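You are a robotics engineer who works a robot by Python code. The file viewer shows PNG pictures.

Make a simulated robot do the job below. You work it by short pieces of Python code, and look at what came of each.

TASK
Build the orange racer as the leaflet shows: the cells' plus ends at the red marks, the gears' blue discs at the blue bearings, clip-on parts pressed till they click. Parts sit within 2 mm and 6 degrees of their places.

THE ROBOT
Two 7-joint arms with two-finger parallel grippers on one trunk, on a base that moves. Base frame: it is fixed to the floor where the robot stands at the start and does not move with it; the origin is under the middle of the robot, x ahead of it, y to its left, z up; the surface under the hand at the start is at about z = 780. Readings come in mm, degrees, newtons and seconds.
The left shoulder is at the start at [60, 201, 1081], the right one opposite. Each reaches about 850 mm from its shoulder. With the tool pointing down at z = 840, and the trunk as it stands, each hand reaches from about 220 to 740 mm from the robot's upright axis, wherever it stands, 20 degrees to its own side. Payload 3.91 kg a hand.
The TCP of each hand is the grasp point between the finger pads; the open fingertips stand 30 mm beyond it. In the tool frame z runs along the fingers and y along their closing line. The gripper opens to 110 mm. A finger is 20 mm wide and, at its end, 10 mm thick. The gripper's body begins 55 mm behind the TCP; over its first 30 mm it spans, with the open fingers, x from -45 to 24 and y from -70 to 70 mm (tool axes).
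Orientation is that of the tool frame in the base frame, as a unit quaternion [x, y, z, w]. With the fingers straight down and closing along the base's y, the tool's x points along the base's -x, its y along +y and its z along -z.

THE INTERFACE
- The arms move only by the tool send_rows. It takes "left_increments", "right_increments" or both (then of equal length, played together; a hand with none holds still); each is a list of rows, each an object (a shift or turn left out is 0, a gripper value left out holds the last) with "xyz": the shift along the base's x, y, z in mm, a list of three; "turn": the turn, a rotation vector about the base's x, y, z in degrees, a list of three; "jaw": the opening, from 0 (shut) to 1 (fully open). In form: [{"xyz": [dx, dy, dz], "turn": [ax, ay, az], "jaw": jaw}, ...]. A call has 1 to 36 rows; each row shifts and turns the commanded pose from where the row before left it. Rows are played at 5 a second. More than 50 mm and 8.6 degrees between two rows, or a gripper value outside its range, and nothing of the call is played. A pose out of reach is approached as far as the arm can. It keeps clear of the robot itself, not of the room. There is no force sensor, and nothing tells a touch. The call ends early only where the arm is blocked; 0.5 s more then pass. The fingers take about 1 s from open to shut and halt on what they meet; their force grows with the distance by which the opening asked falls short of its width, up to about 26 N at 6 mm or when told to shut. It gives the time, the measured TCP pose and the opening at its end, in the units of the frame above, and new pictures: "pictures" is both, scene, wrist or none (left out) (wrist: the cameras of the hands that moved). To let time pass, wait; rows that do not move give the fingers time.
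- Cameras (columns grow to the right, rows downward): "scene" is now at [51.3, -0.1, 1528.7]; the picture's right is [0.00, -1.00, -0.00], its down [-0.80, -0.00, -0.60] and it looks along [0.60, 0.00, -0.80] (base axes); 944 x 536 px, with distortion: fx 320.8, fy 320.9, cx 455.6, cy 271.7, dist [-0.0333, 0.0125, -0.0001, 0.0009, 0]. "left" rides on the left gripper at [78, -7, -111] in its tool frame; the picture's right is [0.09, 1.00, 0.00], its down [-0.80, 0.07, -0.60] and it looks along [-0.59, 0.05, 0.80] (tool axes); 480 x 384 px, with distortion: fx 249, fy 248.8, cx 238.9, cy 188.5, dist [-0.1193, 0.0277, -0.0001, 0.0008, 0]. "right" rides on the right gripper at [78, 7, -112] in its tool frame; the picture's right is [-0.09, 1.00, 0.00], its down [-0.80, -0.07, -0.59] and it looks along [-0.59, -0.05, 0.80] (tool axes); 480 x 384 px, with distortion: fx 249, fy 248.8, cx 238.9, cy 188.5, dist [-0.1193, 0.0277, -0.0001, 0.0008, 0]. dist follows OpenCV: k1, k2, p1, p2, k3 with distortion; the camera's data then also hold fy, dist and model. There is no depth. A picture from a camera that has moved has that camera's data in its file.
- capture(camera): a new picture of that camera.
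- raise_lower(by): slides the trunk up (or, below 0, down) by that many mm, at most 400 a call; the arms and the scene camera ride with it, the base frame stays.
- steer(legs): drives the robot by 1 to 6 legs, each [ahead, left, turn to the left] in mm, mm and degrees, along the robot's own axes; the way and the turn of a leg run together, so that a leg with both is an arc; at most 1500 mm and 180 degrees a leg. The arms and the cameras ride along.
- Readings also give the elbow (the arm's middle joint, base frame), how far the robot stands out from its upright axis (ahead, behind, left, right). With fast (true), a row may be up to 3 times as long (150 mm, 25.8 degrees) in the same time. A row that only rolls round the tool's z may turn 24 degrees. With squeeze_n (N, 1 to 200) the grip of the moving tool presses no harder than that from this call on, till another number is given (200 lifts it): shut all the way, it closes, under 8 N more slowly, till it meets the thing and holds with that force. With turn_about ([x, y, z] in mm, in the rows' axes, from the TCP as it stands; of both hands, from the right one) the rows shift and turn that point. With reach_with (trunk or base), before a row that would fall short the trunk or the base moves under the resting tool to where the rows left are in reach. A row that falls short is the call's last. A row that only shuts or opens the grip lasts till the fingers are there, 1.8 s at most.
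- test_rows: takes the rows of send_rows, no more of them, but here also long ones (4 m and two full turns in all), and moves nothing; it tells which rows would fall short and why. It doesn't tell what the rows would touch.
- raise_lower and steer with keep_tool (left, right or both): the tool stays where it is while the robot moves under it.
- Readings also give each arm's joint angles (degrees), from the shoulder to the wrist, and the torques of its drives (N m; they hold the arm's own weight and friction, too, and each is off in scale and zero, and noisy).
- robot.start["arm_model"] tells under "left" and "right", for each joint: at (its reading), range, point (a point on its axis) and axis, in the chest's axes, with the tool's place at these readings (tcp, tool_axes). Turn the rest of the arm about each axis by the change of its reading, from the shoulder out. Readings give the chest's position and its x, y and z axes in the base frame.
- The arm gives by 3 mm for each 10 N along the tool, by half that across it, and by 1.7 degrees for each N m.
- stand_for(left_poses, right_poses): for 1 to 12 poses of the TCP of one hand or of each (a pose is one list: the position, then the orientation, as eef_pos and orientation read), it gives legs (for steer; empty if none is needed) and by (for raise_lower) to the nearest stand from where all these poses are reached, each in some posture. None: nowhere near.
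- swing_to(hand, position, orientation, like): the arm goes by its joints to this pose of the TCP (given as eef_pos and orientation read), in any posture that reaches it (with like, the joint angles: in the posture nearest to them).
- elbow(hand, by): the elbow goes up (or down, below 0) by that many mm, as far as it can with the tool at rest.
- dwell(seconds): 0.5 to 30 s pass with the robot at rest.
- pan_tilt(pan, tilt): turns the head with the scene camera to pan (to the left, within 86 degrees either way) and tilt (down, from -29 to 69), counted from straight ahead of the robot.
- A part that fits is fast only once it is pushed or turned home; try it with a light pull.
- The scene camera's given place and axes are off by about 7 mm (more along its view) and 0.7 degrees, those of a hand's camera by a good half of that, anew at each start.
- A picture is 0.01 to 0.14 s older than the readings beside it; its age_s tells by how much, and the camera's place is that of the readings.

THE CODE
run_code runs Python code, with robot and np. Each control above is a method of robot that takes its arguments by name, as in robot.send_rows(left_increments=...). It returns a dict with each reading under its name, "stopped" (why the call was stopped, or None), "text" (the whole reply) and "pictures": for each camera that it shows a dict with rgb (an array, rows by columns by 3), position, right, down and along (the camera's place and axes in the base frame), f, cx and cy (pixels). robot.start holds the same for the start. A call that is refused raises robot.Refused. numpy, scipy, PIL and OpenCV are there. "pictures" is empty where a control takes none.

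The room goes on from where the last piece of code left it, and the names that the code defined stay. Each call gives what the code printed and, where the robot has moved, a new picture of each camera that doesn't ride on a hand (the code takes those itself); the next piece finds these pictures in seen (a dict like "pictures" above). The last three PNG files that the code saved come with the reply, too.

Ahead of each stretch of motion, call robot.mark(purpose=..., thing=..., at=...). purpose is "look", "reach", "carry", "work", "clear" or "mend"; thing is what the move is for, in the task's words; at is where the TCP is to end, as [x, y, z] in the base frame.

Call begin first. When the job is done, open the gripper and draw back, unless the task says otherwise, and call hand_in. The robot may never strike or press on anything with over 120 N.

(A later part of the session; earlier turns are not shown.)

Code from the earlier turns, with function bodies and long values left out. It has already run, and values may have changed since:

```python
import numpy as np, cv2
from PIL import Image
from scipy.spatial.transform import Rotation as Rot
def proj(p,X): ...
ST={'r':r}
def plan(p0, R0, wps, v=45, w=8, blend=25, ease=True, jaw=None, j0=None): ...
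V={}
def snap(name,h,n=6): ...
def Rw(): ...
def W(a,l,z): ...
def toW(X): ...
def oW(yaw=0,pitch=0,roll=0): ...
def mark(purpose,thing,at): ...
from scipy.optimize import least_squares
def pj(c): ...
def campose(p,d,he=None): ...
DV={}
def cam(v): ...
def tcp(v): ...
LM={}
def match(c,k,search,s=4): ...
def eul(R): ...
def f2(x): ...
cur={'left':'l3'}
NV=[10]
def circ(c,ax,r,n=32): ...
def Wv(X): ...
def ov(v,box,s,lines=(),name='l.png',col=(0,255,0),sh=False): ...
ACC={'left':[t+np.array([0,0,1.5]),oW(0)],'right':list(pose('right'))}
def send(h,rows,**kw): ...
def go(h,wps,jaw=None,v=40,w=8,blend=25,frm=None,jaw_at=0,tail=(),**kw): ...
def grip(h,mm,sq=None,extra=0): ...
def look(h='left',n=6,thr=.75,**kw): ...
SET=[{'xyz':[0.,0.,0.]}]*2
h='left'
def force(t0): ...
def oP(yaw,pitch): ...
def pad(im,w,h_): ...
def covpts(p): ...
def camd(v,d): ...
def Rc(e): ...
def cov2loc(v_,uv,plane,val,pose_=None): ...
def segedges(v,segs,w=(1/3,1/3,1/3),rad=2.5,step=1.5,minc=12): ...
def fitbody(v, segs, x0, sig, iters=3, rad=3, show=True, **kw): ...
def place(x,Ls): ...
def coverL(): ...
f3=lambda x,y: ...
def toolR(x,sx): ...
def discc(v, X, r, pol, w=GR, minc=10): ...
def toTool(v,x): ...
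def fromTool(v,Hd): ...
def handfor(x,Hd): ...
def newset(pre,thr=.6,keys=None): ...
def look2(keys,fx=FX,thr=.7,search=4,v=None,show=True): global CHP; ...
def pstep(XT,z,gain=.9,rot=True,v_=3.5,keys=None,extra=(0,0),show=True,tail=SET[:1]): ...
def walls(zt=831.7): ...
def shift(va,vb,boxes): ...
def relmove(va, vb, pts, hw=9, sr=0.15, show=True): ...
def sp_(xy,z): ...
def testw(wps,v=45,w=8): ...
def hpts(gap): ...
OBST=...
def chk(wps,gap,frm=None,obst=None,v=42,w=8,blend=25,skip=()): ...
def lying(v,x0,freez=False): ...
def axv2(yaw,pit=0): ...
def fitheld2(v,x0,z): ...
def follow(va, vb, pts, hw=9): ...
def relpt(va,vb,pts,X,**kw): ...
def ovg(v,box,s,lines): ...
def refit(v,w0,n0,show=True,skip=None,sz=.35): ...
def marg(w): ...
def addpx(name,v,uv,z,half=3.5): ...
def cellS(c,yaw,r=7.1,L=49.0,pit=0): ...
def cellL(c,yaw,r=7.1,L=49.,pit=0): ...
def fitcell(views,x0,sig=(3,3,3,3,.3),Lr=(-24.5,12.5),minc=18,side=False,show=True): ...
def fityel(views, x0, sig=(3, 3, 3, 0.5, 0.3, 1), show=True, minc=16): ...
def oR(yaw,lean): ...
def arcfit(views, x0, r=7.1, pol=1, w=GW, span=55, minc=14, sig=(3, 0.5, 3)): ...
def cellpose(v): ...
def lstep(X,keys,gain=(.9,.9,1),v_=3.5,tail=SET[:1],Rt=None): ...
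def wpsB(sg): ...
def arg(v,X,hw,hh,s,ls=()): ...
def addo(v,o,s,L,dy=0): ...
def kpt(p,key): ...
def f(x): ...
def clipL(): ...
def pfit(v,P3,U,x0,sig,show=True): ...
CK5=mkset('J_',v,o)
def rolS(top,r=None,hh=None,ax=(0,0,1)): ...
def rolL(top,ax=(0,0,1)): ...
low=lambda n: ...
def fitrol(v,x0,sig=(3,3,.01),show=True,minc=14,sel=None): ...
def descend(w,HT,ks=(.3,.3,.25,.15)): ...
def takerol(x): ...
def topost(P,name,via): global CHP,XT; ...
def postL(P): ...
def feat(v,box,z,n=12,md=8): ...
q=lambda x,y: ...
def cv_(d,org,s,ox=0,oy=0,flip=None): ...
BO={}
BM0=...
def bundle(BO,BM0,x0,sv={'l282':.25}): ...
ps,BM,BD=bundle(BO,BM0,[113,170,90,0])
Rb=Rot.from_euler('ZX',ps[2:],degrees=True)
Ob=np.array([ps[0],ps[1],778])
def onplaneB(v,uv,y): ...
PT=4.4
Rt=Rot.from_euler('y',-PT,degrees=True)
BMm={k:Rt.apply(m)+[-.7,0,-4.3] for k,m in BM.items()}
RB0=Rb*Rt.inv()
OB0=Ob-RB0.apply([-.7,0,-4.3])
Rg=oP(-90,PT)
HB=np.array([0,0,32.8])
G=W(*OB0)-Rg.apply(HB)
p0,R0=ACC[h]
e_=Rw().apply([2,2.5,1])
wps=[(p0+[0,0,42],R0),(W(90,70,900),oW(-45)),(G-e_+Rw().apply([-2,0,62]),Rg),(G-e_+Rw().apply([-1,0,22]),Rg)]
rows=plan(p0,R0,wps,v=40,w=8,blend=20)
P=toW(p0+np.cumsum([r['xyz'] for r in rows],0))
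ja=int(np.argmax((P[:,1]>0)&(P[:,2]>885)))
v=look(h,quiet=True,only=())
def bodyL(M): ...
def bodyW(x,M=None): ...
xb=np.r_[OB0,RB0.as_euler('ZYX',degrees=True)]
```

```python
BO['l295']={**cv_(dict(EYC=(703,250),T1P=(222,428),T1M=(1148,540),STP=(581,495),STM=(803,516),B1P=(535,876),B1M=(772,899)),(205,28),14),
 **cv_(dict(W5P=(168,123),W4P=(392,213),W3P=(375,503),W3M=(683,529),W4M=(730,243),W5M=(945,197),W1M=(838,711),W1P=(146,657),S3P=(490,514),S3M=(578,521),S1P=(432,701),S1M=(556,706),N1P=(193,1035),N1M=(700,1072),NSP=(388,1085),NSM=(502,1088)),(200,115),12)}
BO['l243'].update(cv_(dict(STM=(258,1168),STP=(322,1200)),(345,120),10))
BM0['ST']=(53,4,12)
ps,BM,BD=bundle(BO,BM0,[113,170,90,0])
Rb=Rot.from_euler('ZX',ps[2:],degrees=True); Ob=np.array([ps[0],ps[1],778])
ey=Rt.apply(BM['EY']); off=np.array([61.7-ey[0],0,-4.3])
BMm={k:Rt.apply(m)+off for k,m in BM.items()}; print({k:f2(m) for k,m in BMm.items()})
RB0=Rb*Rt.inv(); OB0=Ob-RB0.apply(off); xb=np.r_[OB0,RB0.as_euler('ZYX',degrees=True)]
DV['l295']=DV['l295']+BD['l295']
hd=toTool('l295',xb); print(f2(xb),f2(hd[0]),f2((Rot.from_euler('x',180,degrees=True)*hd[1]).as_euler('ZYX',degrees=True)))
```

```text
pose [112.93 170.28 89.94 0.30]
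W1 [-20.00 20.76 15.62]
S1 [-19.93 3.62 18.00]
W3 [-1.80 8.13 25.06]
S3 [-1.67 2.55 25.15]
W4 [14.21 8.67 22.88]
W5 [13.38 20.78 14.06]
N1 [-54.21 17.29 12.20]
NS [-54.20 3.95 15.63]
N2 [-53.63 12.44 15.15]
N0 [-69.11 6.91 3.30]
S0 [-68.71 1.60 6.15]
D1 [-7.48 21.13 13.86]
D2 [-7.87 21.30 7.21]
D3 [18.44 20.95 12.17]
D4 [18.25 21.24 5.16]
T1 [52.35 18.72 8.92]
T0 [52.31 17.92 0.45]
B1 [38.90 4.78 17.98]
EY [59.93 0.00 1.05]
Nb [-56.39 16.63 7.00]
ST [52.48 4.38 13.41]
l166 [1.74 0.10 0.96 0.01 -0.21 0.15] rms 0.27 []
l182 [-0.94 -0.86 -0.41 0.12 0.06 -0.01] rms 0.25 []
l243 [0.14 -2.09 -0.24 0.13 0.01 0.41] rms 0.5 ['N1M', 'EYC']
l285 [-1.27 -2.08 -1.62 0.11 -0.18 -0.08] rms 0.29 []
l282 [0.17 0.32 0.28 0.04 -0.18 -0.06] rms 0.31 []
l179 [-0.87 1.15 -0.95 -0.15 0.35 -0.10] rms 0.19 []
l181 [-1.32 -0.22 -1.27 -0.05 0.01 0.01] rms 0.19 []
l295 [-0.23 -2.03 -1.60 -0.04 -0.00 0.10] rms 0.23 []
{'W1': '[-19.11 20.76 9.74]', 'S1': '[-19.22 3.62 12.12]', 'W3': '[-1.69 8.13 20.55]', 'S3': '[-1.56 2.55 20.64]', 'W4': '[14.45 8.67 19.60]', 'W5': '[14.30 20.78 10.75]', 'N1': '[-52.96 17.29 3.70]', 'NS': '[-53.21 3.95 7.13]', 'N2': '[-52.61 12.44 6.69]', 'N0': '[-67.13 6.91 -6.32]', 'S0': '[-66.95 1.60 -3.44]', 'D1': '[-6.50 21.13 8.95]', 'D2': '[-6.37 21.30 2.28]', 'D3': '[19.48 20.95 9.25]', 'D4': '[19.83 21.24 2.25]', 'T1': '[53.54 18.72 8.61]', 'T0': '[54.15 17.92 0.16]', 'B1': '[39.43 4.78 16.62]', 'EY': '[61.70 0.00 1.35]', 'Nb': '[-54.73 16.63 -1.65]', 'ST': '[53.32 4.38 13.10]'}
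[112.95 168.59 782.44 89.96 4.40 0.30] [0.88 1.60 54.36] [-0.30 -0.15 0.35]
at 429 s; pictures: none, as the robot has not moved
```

```python
s_=lambda k,g:BMm[k]*[1,g,1]
RED=(1,0,0); BLU=(0,0,1)
def mid(a,b,f0=.12,f1=.88): return np.array([a+(b-a)*f0,a+(b-a)*f1])
BSEG=[(mid(s_('W3',1),s_('W3',-1)),RED),(mid(s_('ST',1),s_('ST',-1),.2,.8),BLU),(mid(s_('S1',1),s_('S1',-1),.15,.85),RED)]
for g in (1,-1):
    BSEG+=[(mid(s_('W3',g),s_('W4',g)),RED),(mid(s_('W4',g),s_('W5',g)),RED),(mid(s_('S1',g),s_('NS',g)),BLU),(mid(s_('S3',g),s_('W4',g)*[1,2.55/8.13,1]),BLU),(mid(s_('ST',g),s_('ST',g)+[-5,0,0],.25,1),BLU)]
x1=fitbody('l295',BSEG,xb,(2,2,2,1,.3,.3))
hd=toTool('l295',x1); print(f2(hd[0]))
v=descend(hd[0],HB)
t,R_=tcp(v); xg=np.r_[toW(t+R_.apply(HB)),x1[3:]]
x2=fitbody(v,BSEG,xg,(3,3,3,1,.3,.3),rad=5); hd=toTool(v,x2); print(f2(hd[0]),f2(toW(V[v]['tcp'])),ST['r']['left_joint torques'])
ov(v,(120,0,360,240),5,bodyW(x2),'a.png');
```

```text
fit [112.82 168.65 782.48 89.87 4.39 0.55] rms 0.17 120
[0.94 1.47 54.31]
fit [111.81 170.87 784.38 89.91 4.43 0.56] rms 0.18 128
[0.32 -0.27 32.40] [112.01 173.15 816.70] [-4.74, -10.41, 1.06, -2.79, 0.02, -0.18, 0.09]
at 430 s; pictures: scene, a.png
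```

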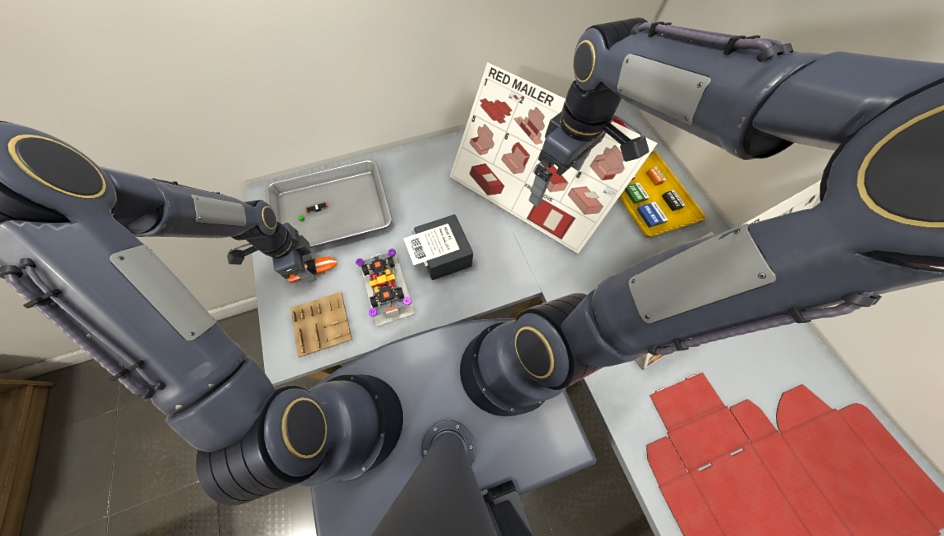

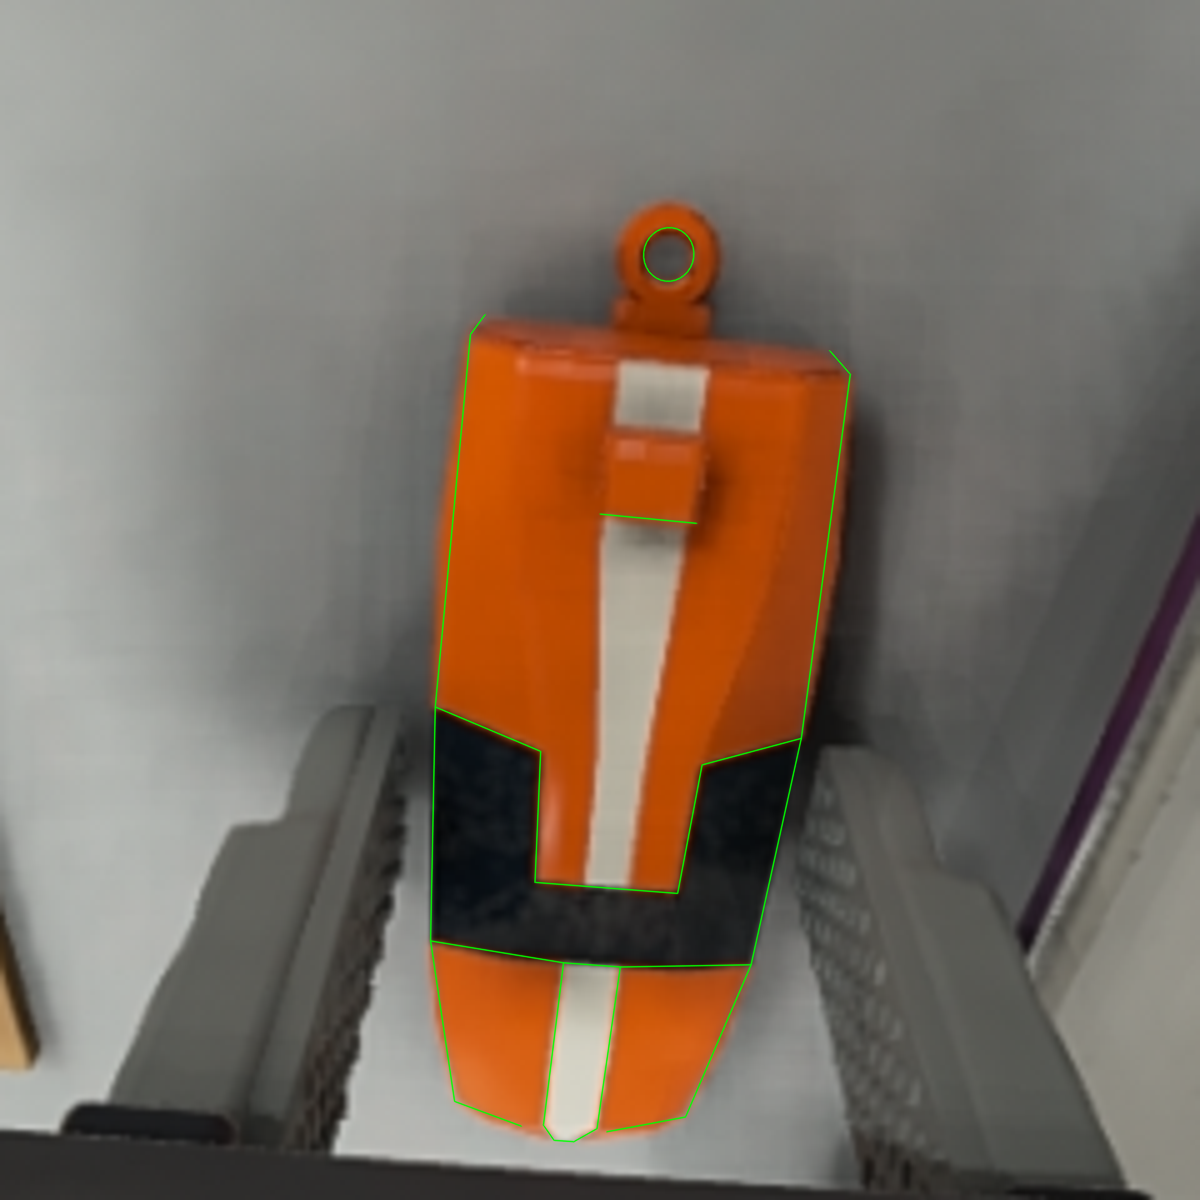

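```python
va=v
grip(h,0); v=look(h,quiet=True,only=())
t,R_=tcp(v); xg=np.r_[toW(t+R_.apply(hd[0])),x2[3:]]
x3=fitbody(v,BSEG,xg,(3,3,3,1,.3,.3),rad=4); HD=toTool(v,x3); print(f2(HD[0]),f2((Rot.from_euler('x',180,degrees=True)*HD[1]).as_euler('ZYX',degrees=True)))
print(f2((Rot.from_euler('x',180,degrees=True)*hd[1]).as_euler('ZYX',degrees=True)))
ov(v,(120,0,360,240),5,bodyW(x3),'a.png');
print(CK5,[f2(toW(LM[k]['X'])) for k in CK5])
```

```text
left W [112.2 173.6 817. ] ypr [-89.7   0.1   4.6] err [0.8 3.3 2.6] gap 41.4 q [0.8, 47.4, -7.9, 105.1, -21.2, 27.3, -76.3] tq [-4.18, -10.05, 1.21, -2.69, 0.07, -0.33, -0.02] t 431.6
fit [112.11 171.10 784.39 89.94 4.47 0.91] rms 0.17 129
[0.09 -0.13 32.70] [-0.38 -0.12 1.04]
[-0.40 -0.15 0.69]
['J_hrRo', 'J_hrRi', 'J_hrLi', 'J_hrLo', 'J_0', 'J_1', 'J_2', 'J_3', 'J_4', 'J_5', 'J_6', 'J_7', 'J_8', 'J_9', 'J_10', 'J_11'] ['[67.07 -27.96 821.04]', '[66.99 -18.18 821.00]', '[66.91 17.98 820.97]', '[66.77 28.10 820.96]', '[45.98 5.69 840.00]', '[46.51 -6.62 840.00]', '[33.86 -6.90 840.00]', '[33.67 5.62 840.00]', '[-33.11 4.77 840.00]', '[-32.98 -6.89 840.00]', '[-45.46 -7.35 840.00]', '[-45.95 5.15 840.00]', '[27.57 -18.38 831.00]', '[31.97 17.58 831.70]', '[32.35 -18.03 831.70]', '[67.68 -0.37 823.00]']
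at 432 s; pictures: scene, a.png
```

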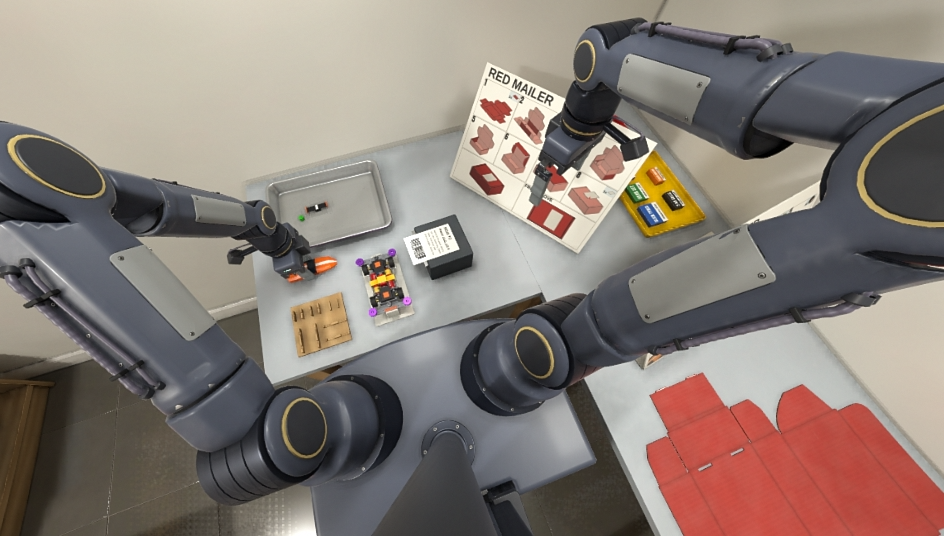

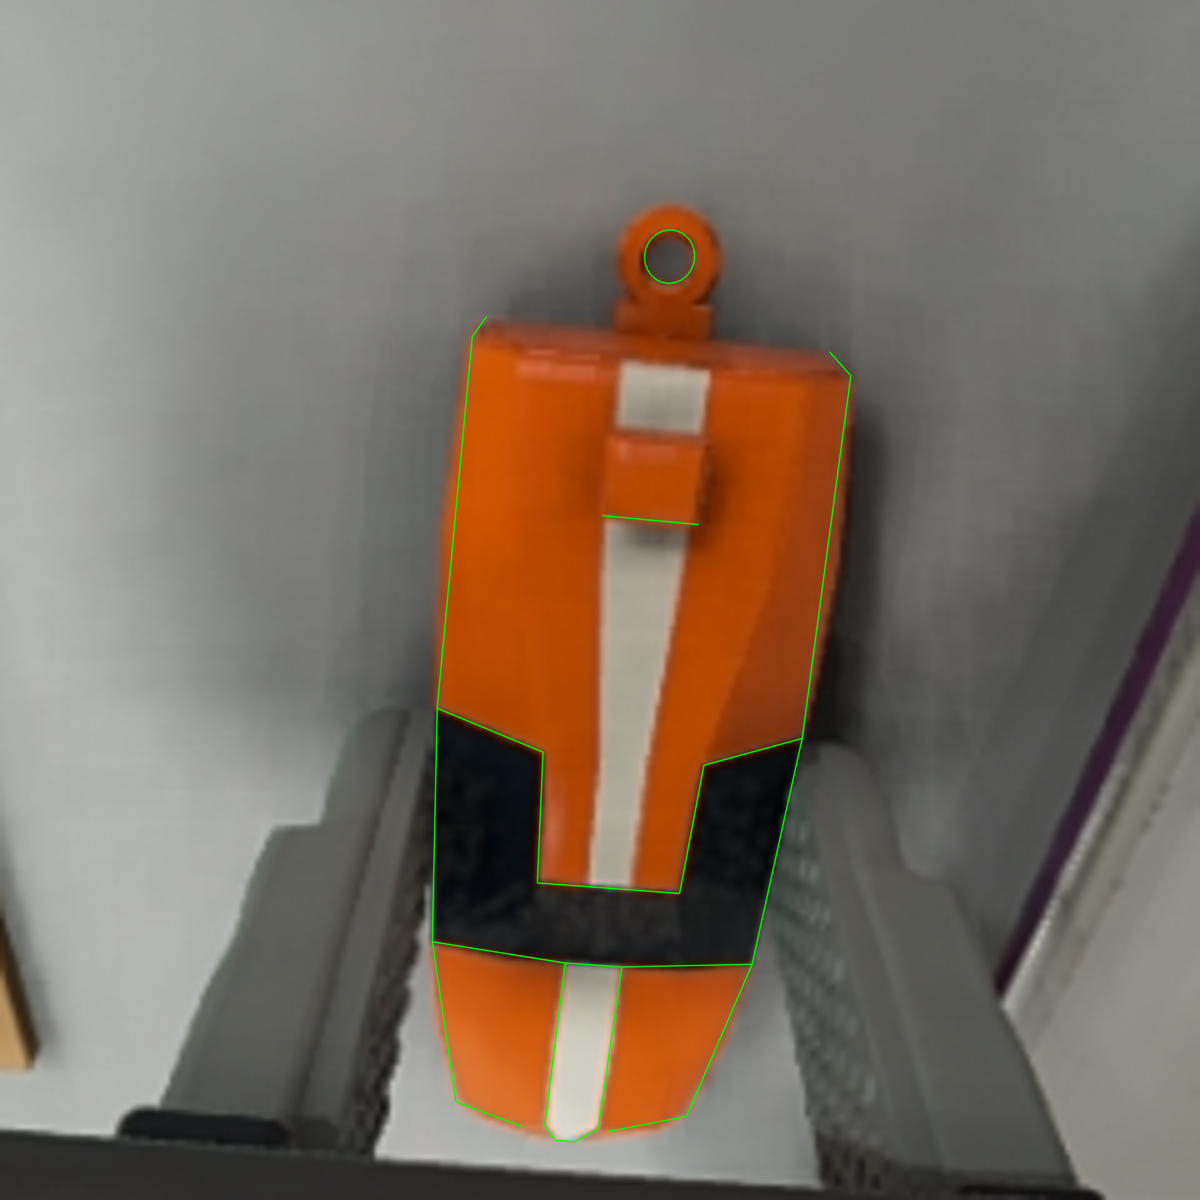

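```python
def fitB(v,HD0,sig=(1,1,1,.5,.3,.05),show=True):
    x0=fromTool(v,HD0); x=fitbody(v,BSEG,x0,sig,rad=3,show=False); H_=toTool(v,x)
    if show: print('in hand',f2(H_[0]),f2((Rot.from_euler('x',180,degrees=True)*H_[1]).as_euler('ZYX',degrees=True)))
    return H_
H0=(HD[0],Rot.from_euler('x',180,degrees=True)*Rc([-.38,-.12,.2])); HD=fitB(v,H0)
x=fromTool(v,HD); ey=x[:3]+Rc(x[3:]).apply(BMm['EY']); c=discc(v,ey,5.0,-1,w=BLU); print('eyelet',f2(Rc(x[3:]).inv().apply(c-x[:3])))
XT=np.array([0,0,835.,0,0,0]); pT,RT_=handfor(XT,HD); print(f2(toW(pT)),eul(RT_))
p0,R0=ACC[h]; e_=Rw().apply([1.5,2.5,1])
wps=[(p0+Rw().apply([-4,0,58]),R0),(W(60,90,905),oP(-135,2)),(pT-e_+[0,0,42],RT_),(pT-e_+[0,0,22],RT_)]
print(chk(wps,42,v=40,blend=20,skip=('body',)))
rows=plan(p0,R0,wps,v=40,w=8,blend=20); p=p0.copy();R_=R0
for r in rows:
    p=p+r['xyz']; R_=Rot.from_rotvec(r['turn'],degrees=True)*R_
    print(np.round(toW(p)),round(eul(R_)[0]),np.round(toW(p+R_.apply(HD[0]+HD[1].apply([-67,0,-9])))),np.round(toW(p+R_.apply(HD[0]+HD[1].apply([67,0,0])))))
```

```text
in hand [0.08 0.09 32.74] [-0.40 -0.10 0.26]
eyelet [63.51 1.56 1.49]
[-0.02 0.24 867.74] [-179.6    0.3    0.1]
{'table': (10.6, 'f'), 'rimN': (8.6, 'f2'), 'mid': (16.1, 'f'), 'wheelsF': (23.8, 'f')}
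[110. 170. 833.] -90 [110. 100. 797.] [111. 235. 796.]
[107. 169. 867.] -90 [106.  99. 831.] [107. 233. 829.]
[100. 158. 878.] -97 [ 91.  88. 841.] [109. 222. 840.]
[ 92. 144. 883.] -105 [ 74.  77. 846.] [109. 207. 846.]
[ 84. 131. 888.] -112 [ 58.  67. 850.] [109. 191. 852.]
[ 76. 117. 894.] -120 [ 42.  58. 855.] [109. 174. 858.]
[ 68. 104. 899.] -127 [ 26.  49. 860.] [108. 156. 864.]
[ 60.  90. 904.] -135 [ 12.  42. 865.] [107. 137. 869.]
[ 50.  75. 906.] -142 [ -4.  34. 866.] [103. 115. 871.]
[ 40.  59. 906.] -150 [-19.  25. 866.] [ 97.  92. 872.]
[ 29.  44. 907.] -157 [-33.  18. 866.] [ 91.  69. 873.]
[ 19.  28. 908.] -165 [-46.  11. 867.] [ 83.  45. 874.]
[  9.  13. 908.] -172 [-58.   4. 867.] [ 75.  21. 875.]
[ -1.  -1. 906.] -180 [-68.  -2. 864.] [ 66.  -2. 873.]
[ -2.  -2. 889.] -180 [-68.  -2. 847.] [ 66.  -3. 856.]
at 432 s; pictures: none, as the robot has not moved
```

```python
mark('carry','orange body',pT)
go(h,wps,v=40,w=8,blend=20,tail=SET); del OBST['body']
v=look2(CK5,search=6); HD=fitB(v,HD); y=fromTool(v,HD); print(f2(y))
TP=[(circ((61.7,0,843),(0,0,1),2),(255,0,0)),(circ((61.7,0,835),(0,0,1),3.5),(255,0,0))]+[(circ((a_,l_,831.4),(0,0,1),8.6),(255,0,0)) for a_ in (-65.7,65.7) for l_ in (-40,40)]
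ov(v,(120,0,360,240),5,bodyW(y)+TP,'a.png'); Image.fromarray(ovg(v,(215,25,295,85),14,[])).save('b.png')
```

```text
left W [ -2.3   0.7 891.7] ypr [-179.6    0.5    0.7] err [-0.8  2.9  3. ] gap 41.4 q [-18.8, 41.5, 12.2, 120.2, -43.1, 37.8, -111.4] tq [-3.58, -8.63, 1.56, -3.2, -0.04, -0.18, 0.06] t 435.1
l298 n 3 1 bad [] d [-0.06 -1.43 -0.69 -0.03 0.10 0.16] chassis [-0.74 0.32 -0.01] err [-0.40 1.55 2.27] sdz 0.66
in hand [0.02 0.09 32.81] [-0.38 -0.17 0.31]
[-1.63 -1.44 858.20 0.20 0.64 -0.22]
at 435 s; pictures: scene, a.png, b.png
```

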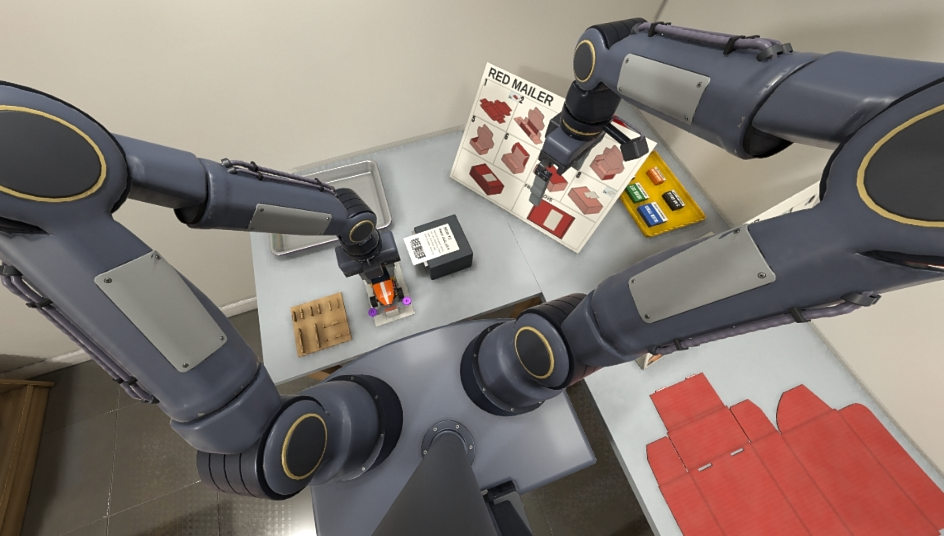

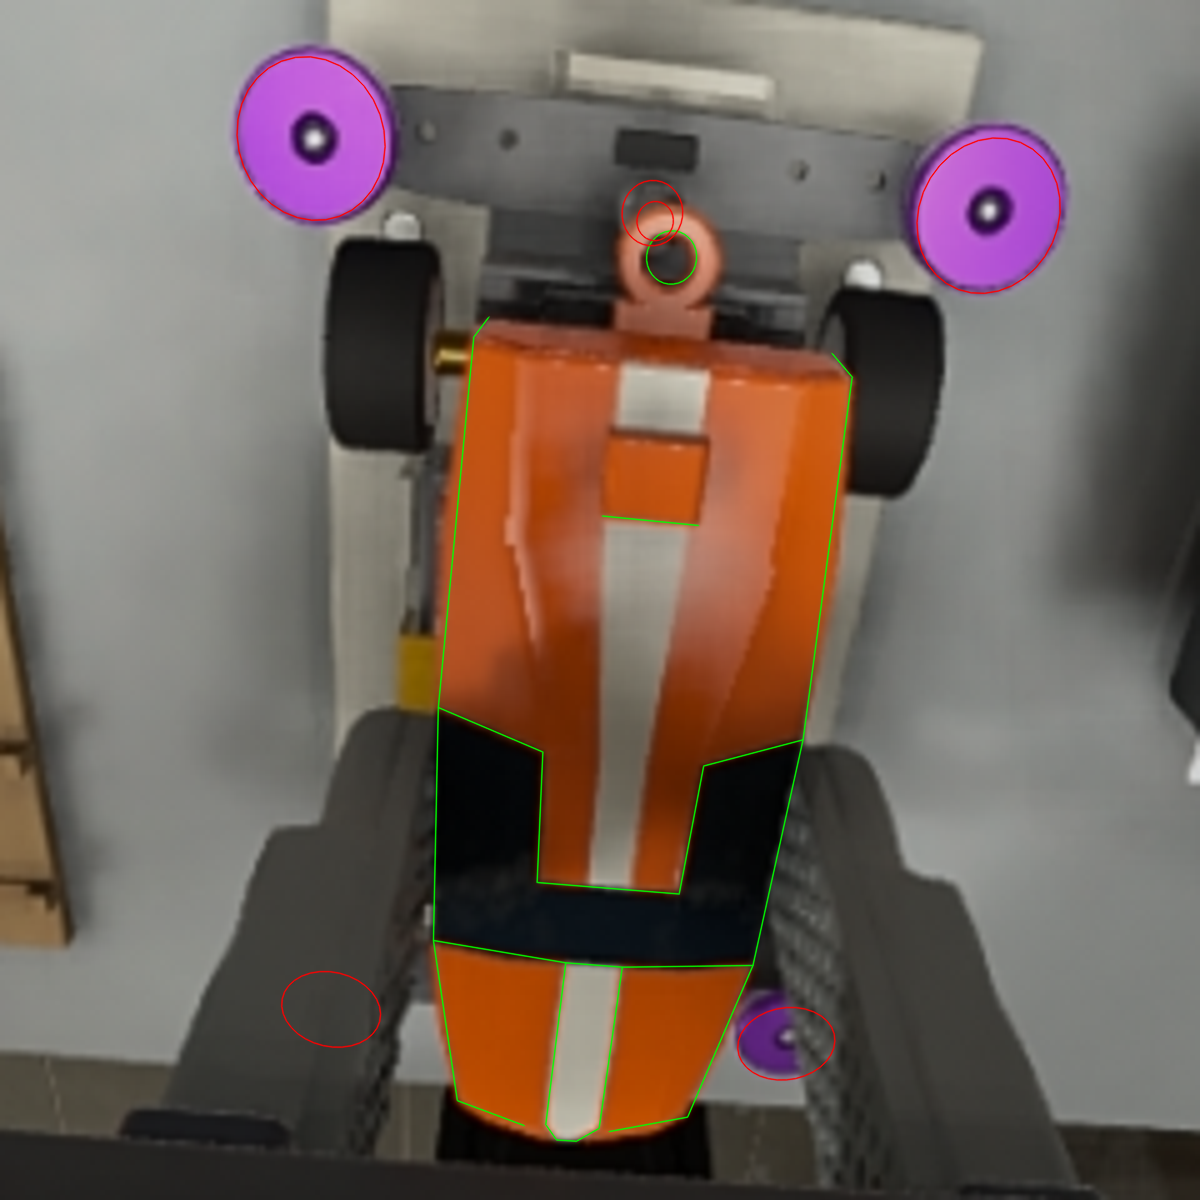

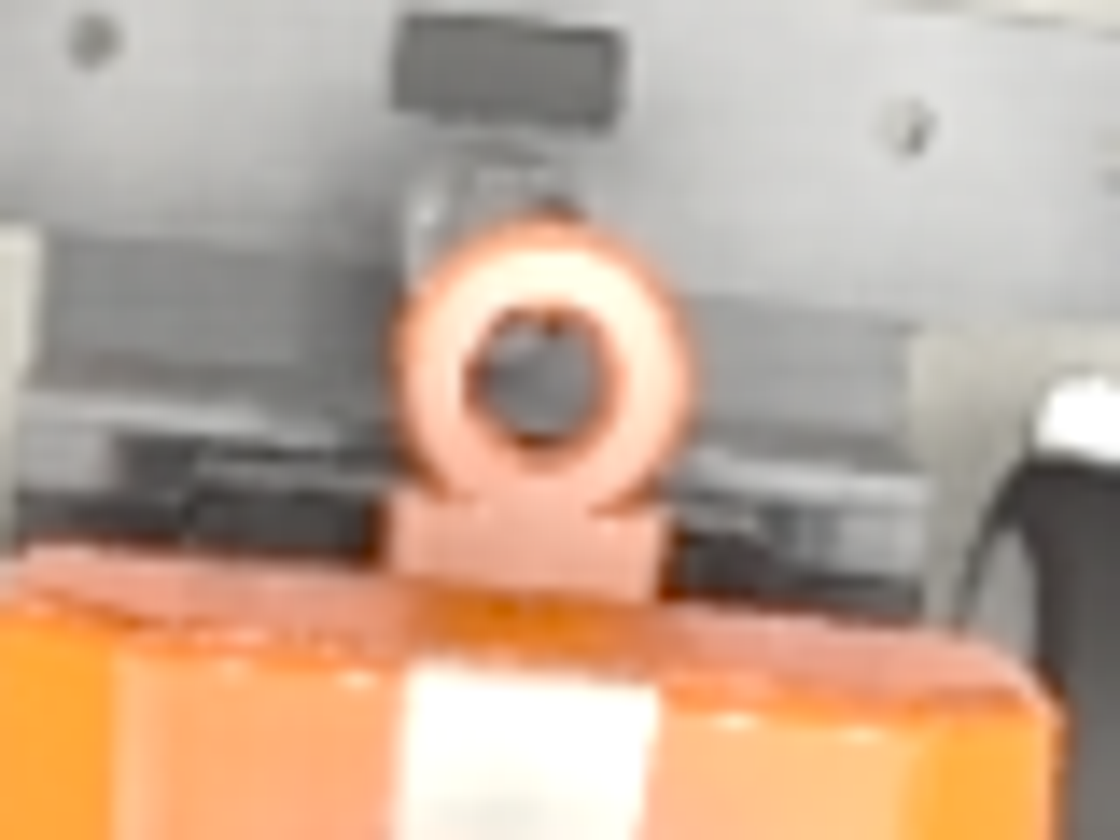

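```python
def blob(v,uv,r=2.2,sign=1,w=(0,1,0)):
    g=(V[v]['f32']@np.array(w,float))*sign; u=np.array(uv,float)
    for it in range(6):
        x0,y0=np.round(u).astype(int); Y,X=np.mgrid[y0-5:y0+6,x0-5:x0+6]; P=g[y0-5:y0+6,x0-5:x0+6]
        d=np.hypot(X-u[0],Y-u[1]); m=np.clip(r+.5-d,0,1); bg=np.median(P[(d>r)&(d<r+1.2)])
        wt=np.clip(P-bg,0,None)*m; u=np.array([(wt*X).sum(),(wt*Y).sum()])/wt.sum()
    return u
q5=lambda x,y:((x+.5)/5-.5+120,(y+.5)/5-.5)
v='l298'
obs={'RL':(blob(v,q5(313,138)),(65.8,40,830.5)),'RR':(blob(v,q5(988,210)),(65.8,-40,830.5)),'FR':(blob(v,q5(787,1037),1.5),(-65.8,-40,830.5)),
 'hLi':(blob(v,q5(508,139),2,-1),(67,18,821)),'hRi':(blob(v,q5(799,169),2,-1),(67,-18,821))}
for k in V[v]['obs']:
    print(k,f2(V[v]['obs'][k]),f2(toW(LM[k]['X'])))
print({k:f2(o[0]) for k,o in obs.items()})
def campfit(v,X,U,sg=.2,st=(3,3,1.2),sr=(.25,.25,.6),show=True):
    X=Wv(np.array(X,float));U=np.array(U)
    def f(d):
        t,R_=campose(V[v],d); return np.r_[((pj(R_.inv().apply(X-t))-U)/np.reshape(sg,(-1,1))).ravel(),(d[:3]-[0,0,-.8])/st,d[3:]/sr]
    s=least_squares(f,DV[v],loss='soft_l1',f_scale=1.5); DV[v]=s.x; sd=np.sqrt(np.diag(np.linalg.inv(s.jac.T@s.jac)))
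    if show: print('DV',f2(s.x),'sd',f2(sd),'res',np.round(s.fun[:-6].reshape(-1,2)*np.reshape(sg,(-1,1)),2).tolist())
print(f2(DV[v]))
campfit(v,[o[1] for o in obs.values()],[o[0] for o in obs.values()],sg=[.15,.15,.35,.4,.4])
y=fromTool(v,HD); print(f2(y))
Image.fromarray(ovg(v,(215,25,295,85),14,TP+bodyW(y))).save('b.png')
```

```text
J_hrRi [279.39 34.24] [66.99 -18.18 821.00]
J_hrLi [220.86 27.59] [66.91 17.98 820.97]
J_11 [250.98 29.59] [67.68 -0.37 823.00]
bfR [133.00 188.22] [-96.42 107.97 781.94]
{'RL': '[182.39 27.33]', 'RR': '[317.28 41.66]', 'FR': '[277.40 206.68]', 'hLi': '[221.19 27.46]', 'hRi': '[279.78 34.13]'}
[0.53 -1.98 -0.69 -0.03 0.10 0.17]
DV [0.62 -1.34 -0.20 -0.01 0.22 -0.19] sd [0.23 0.30 0.29 0.25 0.21 0.08] res [[0.04, -0.02], [-0.04, 0.09], [0.35, 0.33], [0.06, -0.31], [-0.44, -0.72]]
[-1.83 -0.81 858.69 -0.15 0.77 -0.24]
at 435 s; pictures: b.png
```

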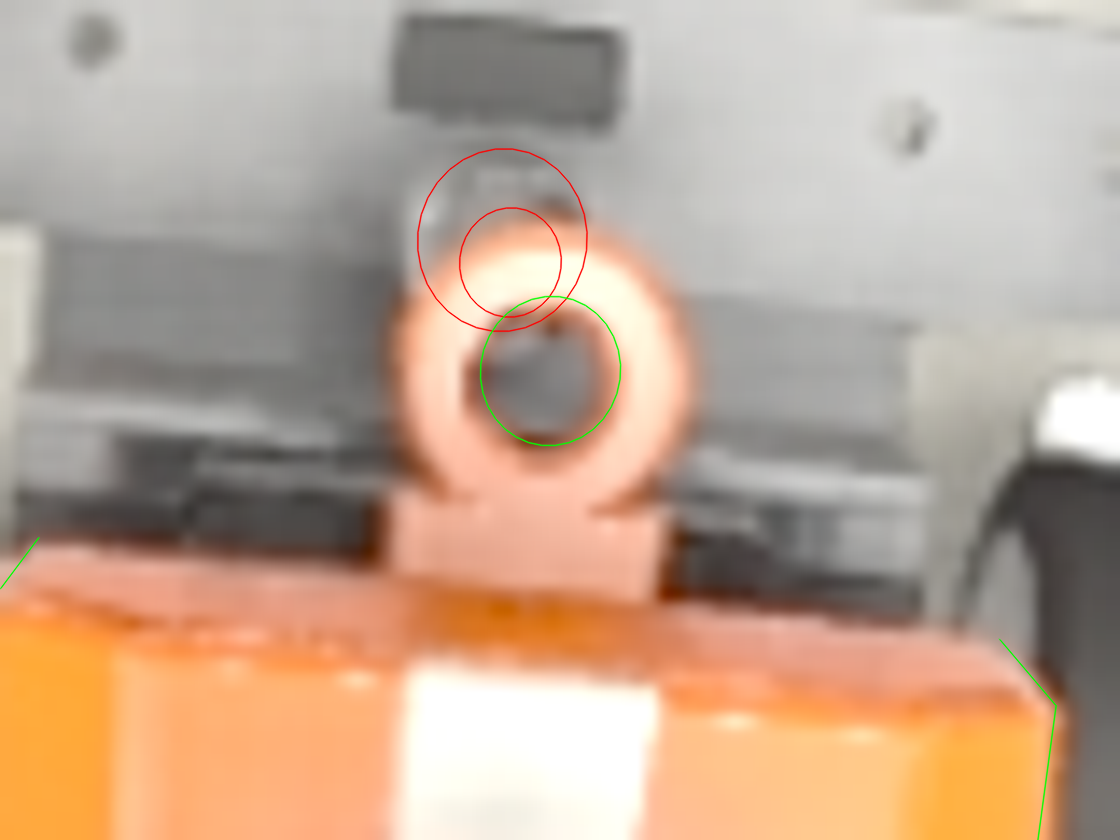

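```python
def ringseg(c,r,a0,a1,n,w):
    A=np.radians(np.linspace(a0,a1,n+1)); k=1/np.cos((A[1]-A[0])/2)**.5
    P=np.c_[c[0]+r*k*np.cos(A),c[1]+r*k*np.sin(A),np.full(n+1,c[2])]; return [(P[i:i+2],w) for i in range(n)]
def eyec(v,x,r=5.0,show=True):
    # centre of the eyelet from its outer rim (orange against grey), in body frame
    c=cam(v); g=V[v]['f32']@np.array([1.,0,-1]); C=BMm['EY'].copy(); R_=Rc(x[3:]); A=np.radians(np.arange(-125,126,6)); pts=[]
    for a in A:
        rr=np.arange(3.7,6.6,.05); P=C+np.c_[rr*np.cos(a),rr*np.sin(a),0*rr]; uv=proj(c,Wv(R_.apply(P)+x[:3]))
        p=cv2.remap(g.astype(np.float32),uv[:,0].astype(np.float32)[None],uv[:,1].astype(np.float32)[None],cv2.INTER_CUBIC)[0]
        hi=p[:20].max(); lo=p[-6:].mean(); i=np.where(p>(hi+lo)/2)[0].max(); pts.append(P[i,:2])
    pts=np.array(pts); s=least_squares(lambda z:np.linalg.norm(pts-z[:2],axis=1)-z[2],[C[0],0,5],loss='soft_l1',f_scale=.1)
    if show: print('eyelet',f2(s.x),'rms',round(float(np.sqrt(np.mean(s.fun**2))),2))
    return s.x
for k,H_ in [('l297',HD),('l298',HD)]: eyec(k,fromTool(k,H_))
ee=eyec('l298',fromTool('l298',HD))
# turn the model about the nose stripe so that it meets the eyelet
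dy=np.degrees(ee[1]/(61.7+36)); print(dy)
Rz=Rot.from_euler('z',dy,degrees=True); pv=np.array([-36,0,0.])
HD=(HD[0]+HD[1].apply(pv-Rz.apply(pv)+[ee[0]-61.7,0,0]),HD[1]*Rz); eyec('l298',fromTool('l298',HD)); print(f2(fromTool('l298',HD)))
def lookB(show=True):
    NV[0]+=1; v='l'+str(NV[0]); snap(v,h,6); cur[h]=v; DV[v]=DVB.copy(); P=[(65.8,40,830.5),(65.8,-40,830.5)]
    c=cam(v); g=V[v]['f32']; U=[]
    for X in P:
        u=proj(c,Wv(np.array([X],float)))[0]; x0,y0=np.round(u).astype(int); sub=g[max(y0-9,0):y0+10,x0-9:x0+10]
        sc=cv2.GaussianBlur(sub[...,1].astype(np.float32),(0,0),1)-cv2.GaussianBlur(sub[...,1].astype(np.float32),(0,0),3); j,i=np.unravel_index(sc.argmax(),sc.shape)
        U.append(blob(v,(x0-9+i,max(y0-9,0)+j)))
    campfit(v,P,U,sg=.15,show=False); sg=[.15,.15]
    for k in CKB:
        m=match(cam(v),k,1.5)
        if m is not None and m[1]>.75: P.append(toW(LM[k]['X'])); U.append(m[0]); sg.append(.25)
    campfit(v,P,U,sg=sg,show=show); t=tcp(v)[0]; V[v]['err']=np.r_[toW(t)-toW(ACC[h][0]),0,0,0]; return v
DVB=DV['l298'].copy()
CKB=[addpx('P_0','l298',obs['hLi'][0],821),addpx('P_1','l298',obs['hRi'][0],821),addpx('P_2','l298',q5(657,150),823,half=5.5),addpx('P_3','l298',q5(400,636),834),addpx('P_4','l298',q5(428,131),821),addpx('P_5','l298',q5(877,180),821)]
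def bstep(XT,z,gain=.9,rot=True,v_=3.5,extra=(0,0)):
    x=fromTool(cur[h],HD); d=np.r_[(XT[:2]-x[:2])*gain+extra,z-x[2]]
    dR=Rc(XT[3:])*Rc(x[3:]).inv() if rot else Rot.identity(); dRb=Rw()*dR*Rw().inv()
    off=ACC[h][1].apply(HD[0]); lat=Rw().apply([d[0],d[1],0])+off-dRb.apply(off)
    n=max(1,int(np.ceil(abs(d[2])/v_))); n1=max(1,(n+1)//2); rv=dRb.as_rotvec(degrees=True)
    wz=np.linspace(1.3,.7,n); wz/=wz.sum()
    rows=[{'xyz':[float(a) for a in lat*(i<n1)/n1+[0,0,d[2]*wz[i]]],'turn':[float(a) for a in rv*(i<n1)/n1]} for i in range(n)]
    send(h,rows+SET[:1]); v=lookB(); y=fromTool(v,HD)
    print('cmd',f2(d),'got',f2(y[:3]-x[:3]),'now',f2(y),'eye',f2(y[:3]+Rc(y[3:]).apply([61.7,0,0])),'peg',f2(y[:3]+Rc(y[3:]).apply([-59,0,-8.8])),'gap',V[v]['gap'],'err',f2(V[v]['err'][:3])); return y
y=bstep(XT,846,v_=4); v=cur[h]; TQ0=list(ST['r']['left_joint torques'])
Image.fromarray(ovg(v,(215,25,295,85),14,TP+bodyW(y))).save('b.png')
```

```text
eyelet [61.40 0.27 4.96] rms 0.04
eyelet [61.42 0.17 5.29] rms 0.06
eyelet [61.42 0.17 5.29] rms 0.06
0.10040251433027284
eyelet [61.70 0.02 5.30] rms 0.05
[-2.11 -0.75 858.69 -0.05 0.77 -0.24]
DV [1.65 -0.86 0.19 0.03 0.02 -0.13] sd [0.21 0.25 0.34 0.25 0.23 0.08] res [[0.04, -0.06], [0.1, -0.01], [-0.01, -0.12], [-0.04, -0.04], [-0.16, 0.36], [-0.21, 0.1]]
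cmd [1.90 0.68 -12.69] got [3.21 0.25 -13.22] now [1.10 -0.50 845.47 0.00 -0.19 0.11] eye [62.80 -0.49 845.67] peg [-57.87 -0.49 836.48] gap 41.4 err [1.41 1.37 2.23]
at 436 s; pictures: scene, b.png
```

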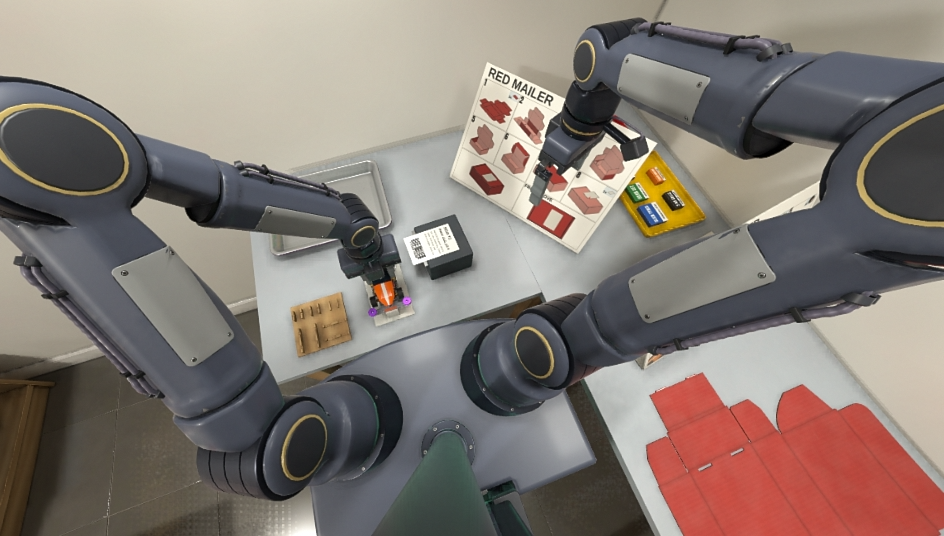

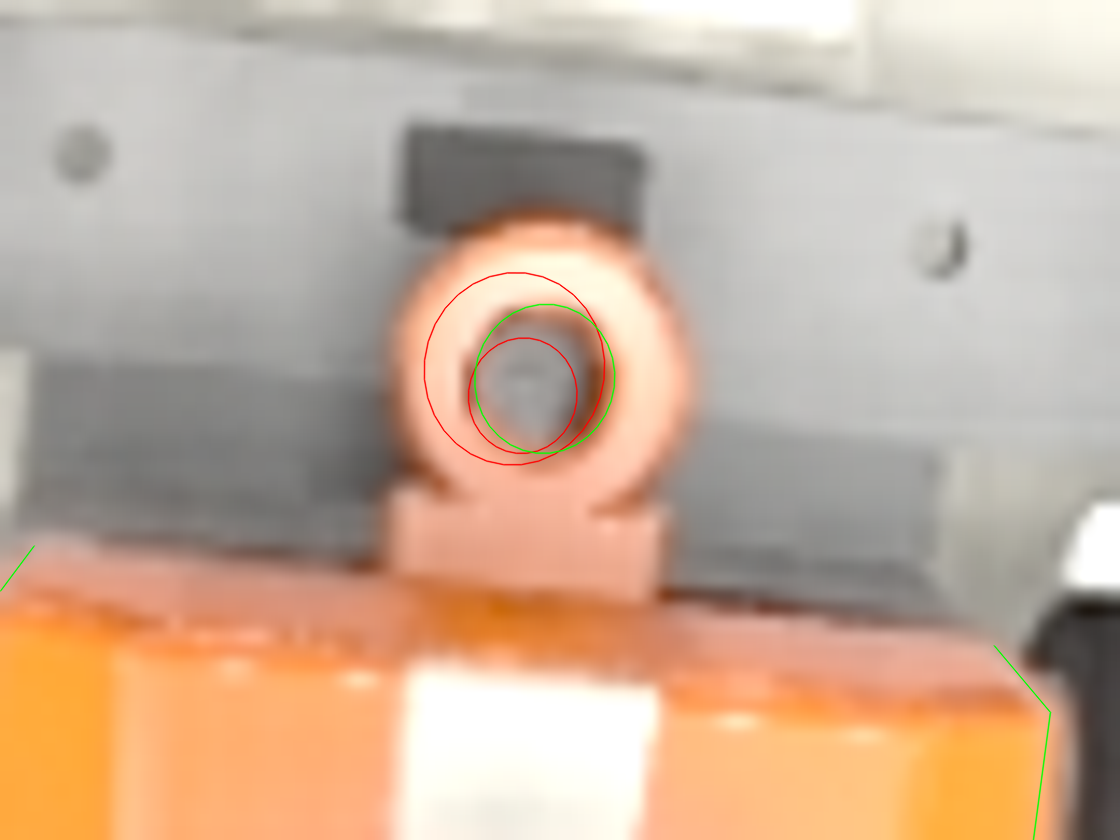

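```python
y=bstep(XT,841,gain=.75,v_=2.5,rot=False); v=cur[h]; print(f2(force(TQ0)))
Image.fromarray(ovg(v,(215,25,295,85),14,TP+bodyW(y))).save('b.png')
```

```text
DV [-1.32 -1.75 -1.15 0.01 0.02 -0.23] sd [0.20 0.24 0.33 0.25 0.23 0.07] res [[-0.0, -0.0], [0.08, 0.02], [0.17, -0.02], [-0.26, 0.08], [-0.15, -0.1]]
cmd [-0.82 0.37 -4.47] got [-0.02 0.18 -3.04] now [1.08 -0.32 842.43 -0.21 -0.77 0.08] eye [62.77 -0.54 843.26] peg [-57.80 -0.09 832.84] gap 41.6 err [1.88 1.20 3.67]
[0.99 0.62 -3.11]
at 437 s; pictures: scene, b.png
```

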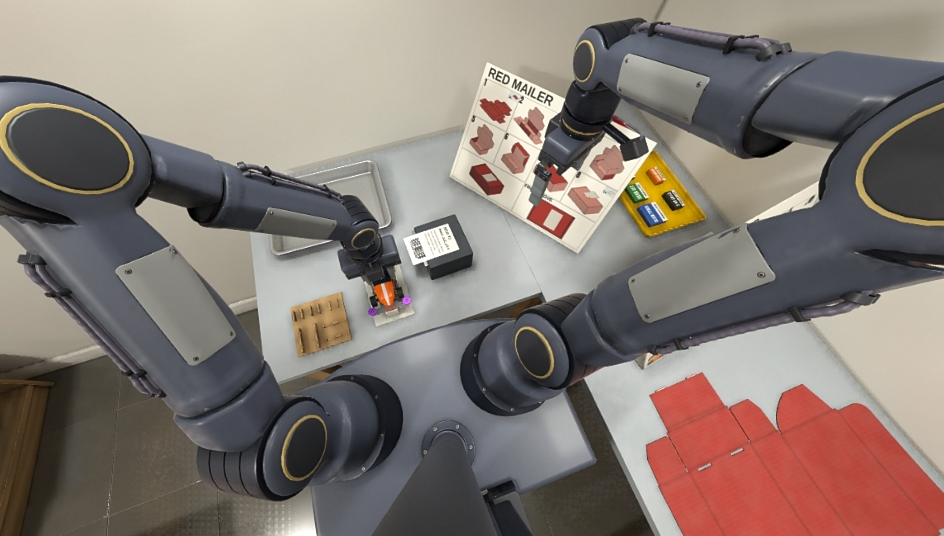

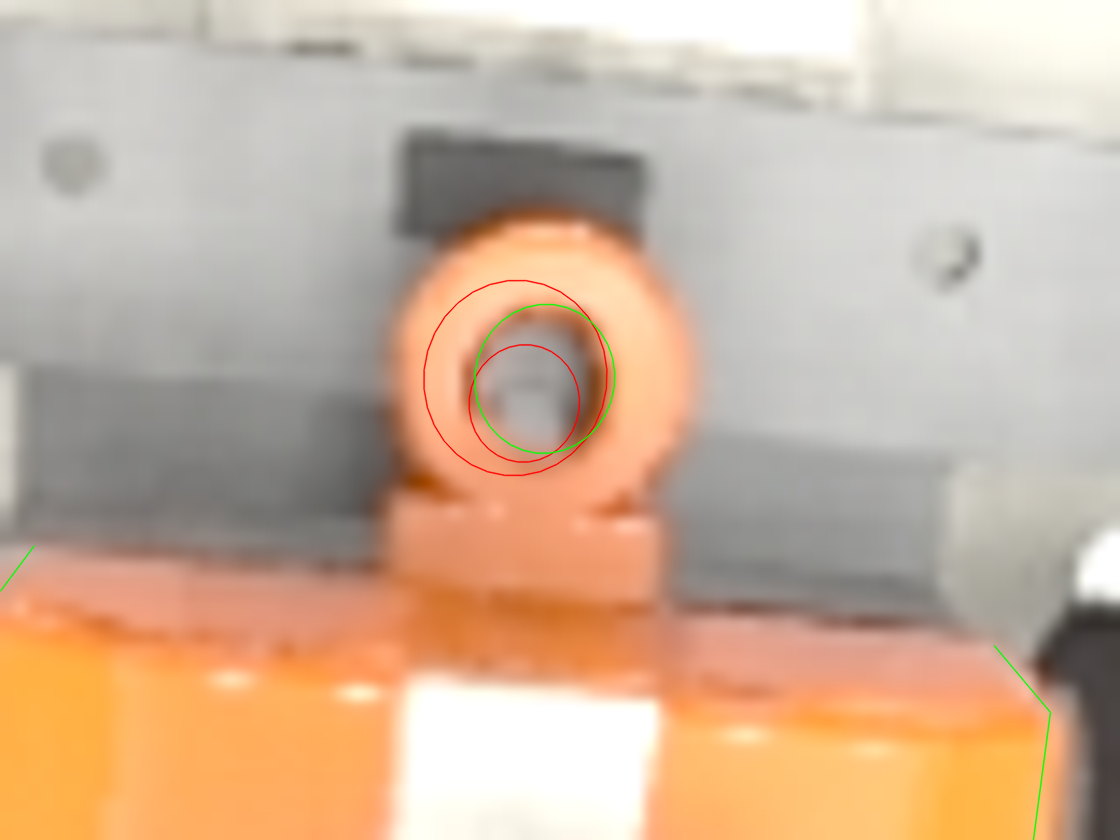

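```python
HD0=HD
def fitB2(v,H0,show=True):
    # pitch free; the grip point stays
    x0=fromTool(v,H0); x=fitbody(v,BSEG,x0,(1,1,1,.3,3,.05),rad=3.5,show=show); H_=toTool(v,x)
    if show: print('in hand',f2(H_[0]),f2((Rot.from_euler('x',180,degrees=True)*H_[1]).as_euler('ZYX',degrees=True)))
    eyec(v,x,show=show); return H_
for k in ['l297','l298','l299','l300']: H_=fitB2(k,HD0)
y=fromTool(v,H_); print(f2(y),'eye',f2(y[:3]+Rc(y[3:]).apply([61.7,0,0])),'peg',f2(y[:3]+Rc(y[3:]).apply([-59,0,-8.8])))
Image.fromarray(np.hstack([ov('l299',(170,20,320,240),5,bodyW(fromTool('l299',HD0)),None),ov(v,(170,20,320,240),5,bodyW(y),None)])).save('a.png')
```

```text
fit [112.30 171.06 784.35 89.92 4.51 0.24] rms 0.2 128
in hand [0.05 0.06 32.75] [-0.39 -0.07 0.37]
eyelet [61.36 0.25 4.96] rms 0.04
fit [-1.80 -0.80 858.70 -0.14 0.71 -0.20] rms 0.2 128
in hand [0.05 0.08 32.80] [-0.37 -0.23 0.36]
eyelet [61.39 0.16 5.29] rms 0.06
fit [1.39 -0.55 845.45 -0.09 -0.24 0.16] rms 0.2 128
in hand [0.02 0.08 32.84] [-0.38 -0.22 0.36]
eyelet [61.46 0.19 5.25] rms 0.07
fit [1.53 -0.37 842.44 -0.23 -2.22 0.12] rms 0.2 128
in hand [0.19 0.08 32.81] [-0.31 -1.62 0.36]
eyelet [61.47 0.20 5.17] rms 0.05
[1.53 -0.37 842.44 -0.23 -2.22 0.12] eye [63.19 -0.62 844.83] peg [-57.08 -0.11 831.36]
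at 437 s; pictures: a.png
```

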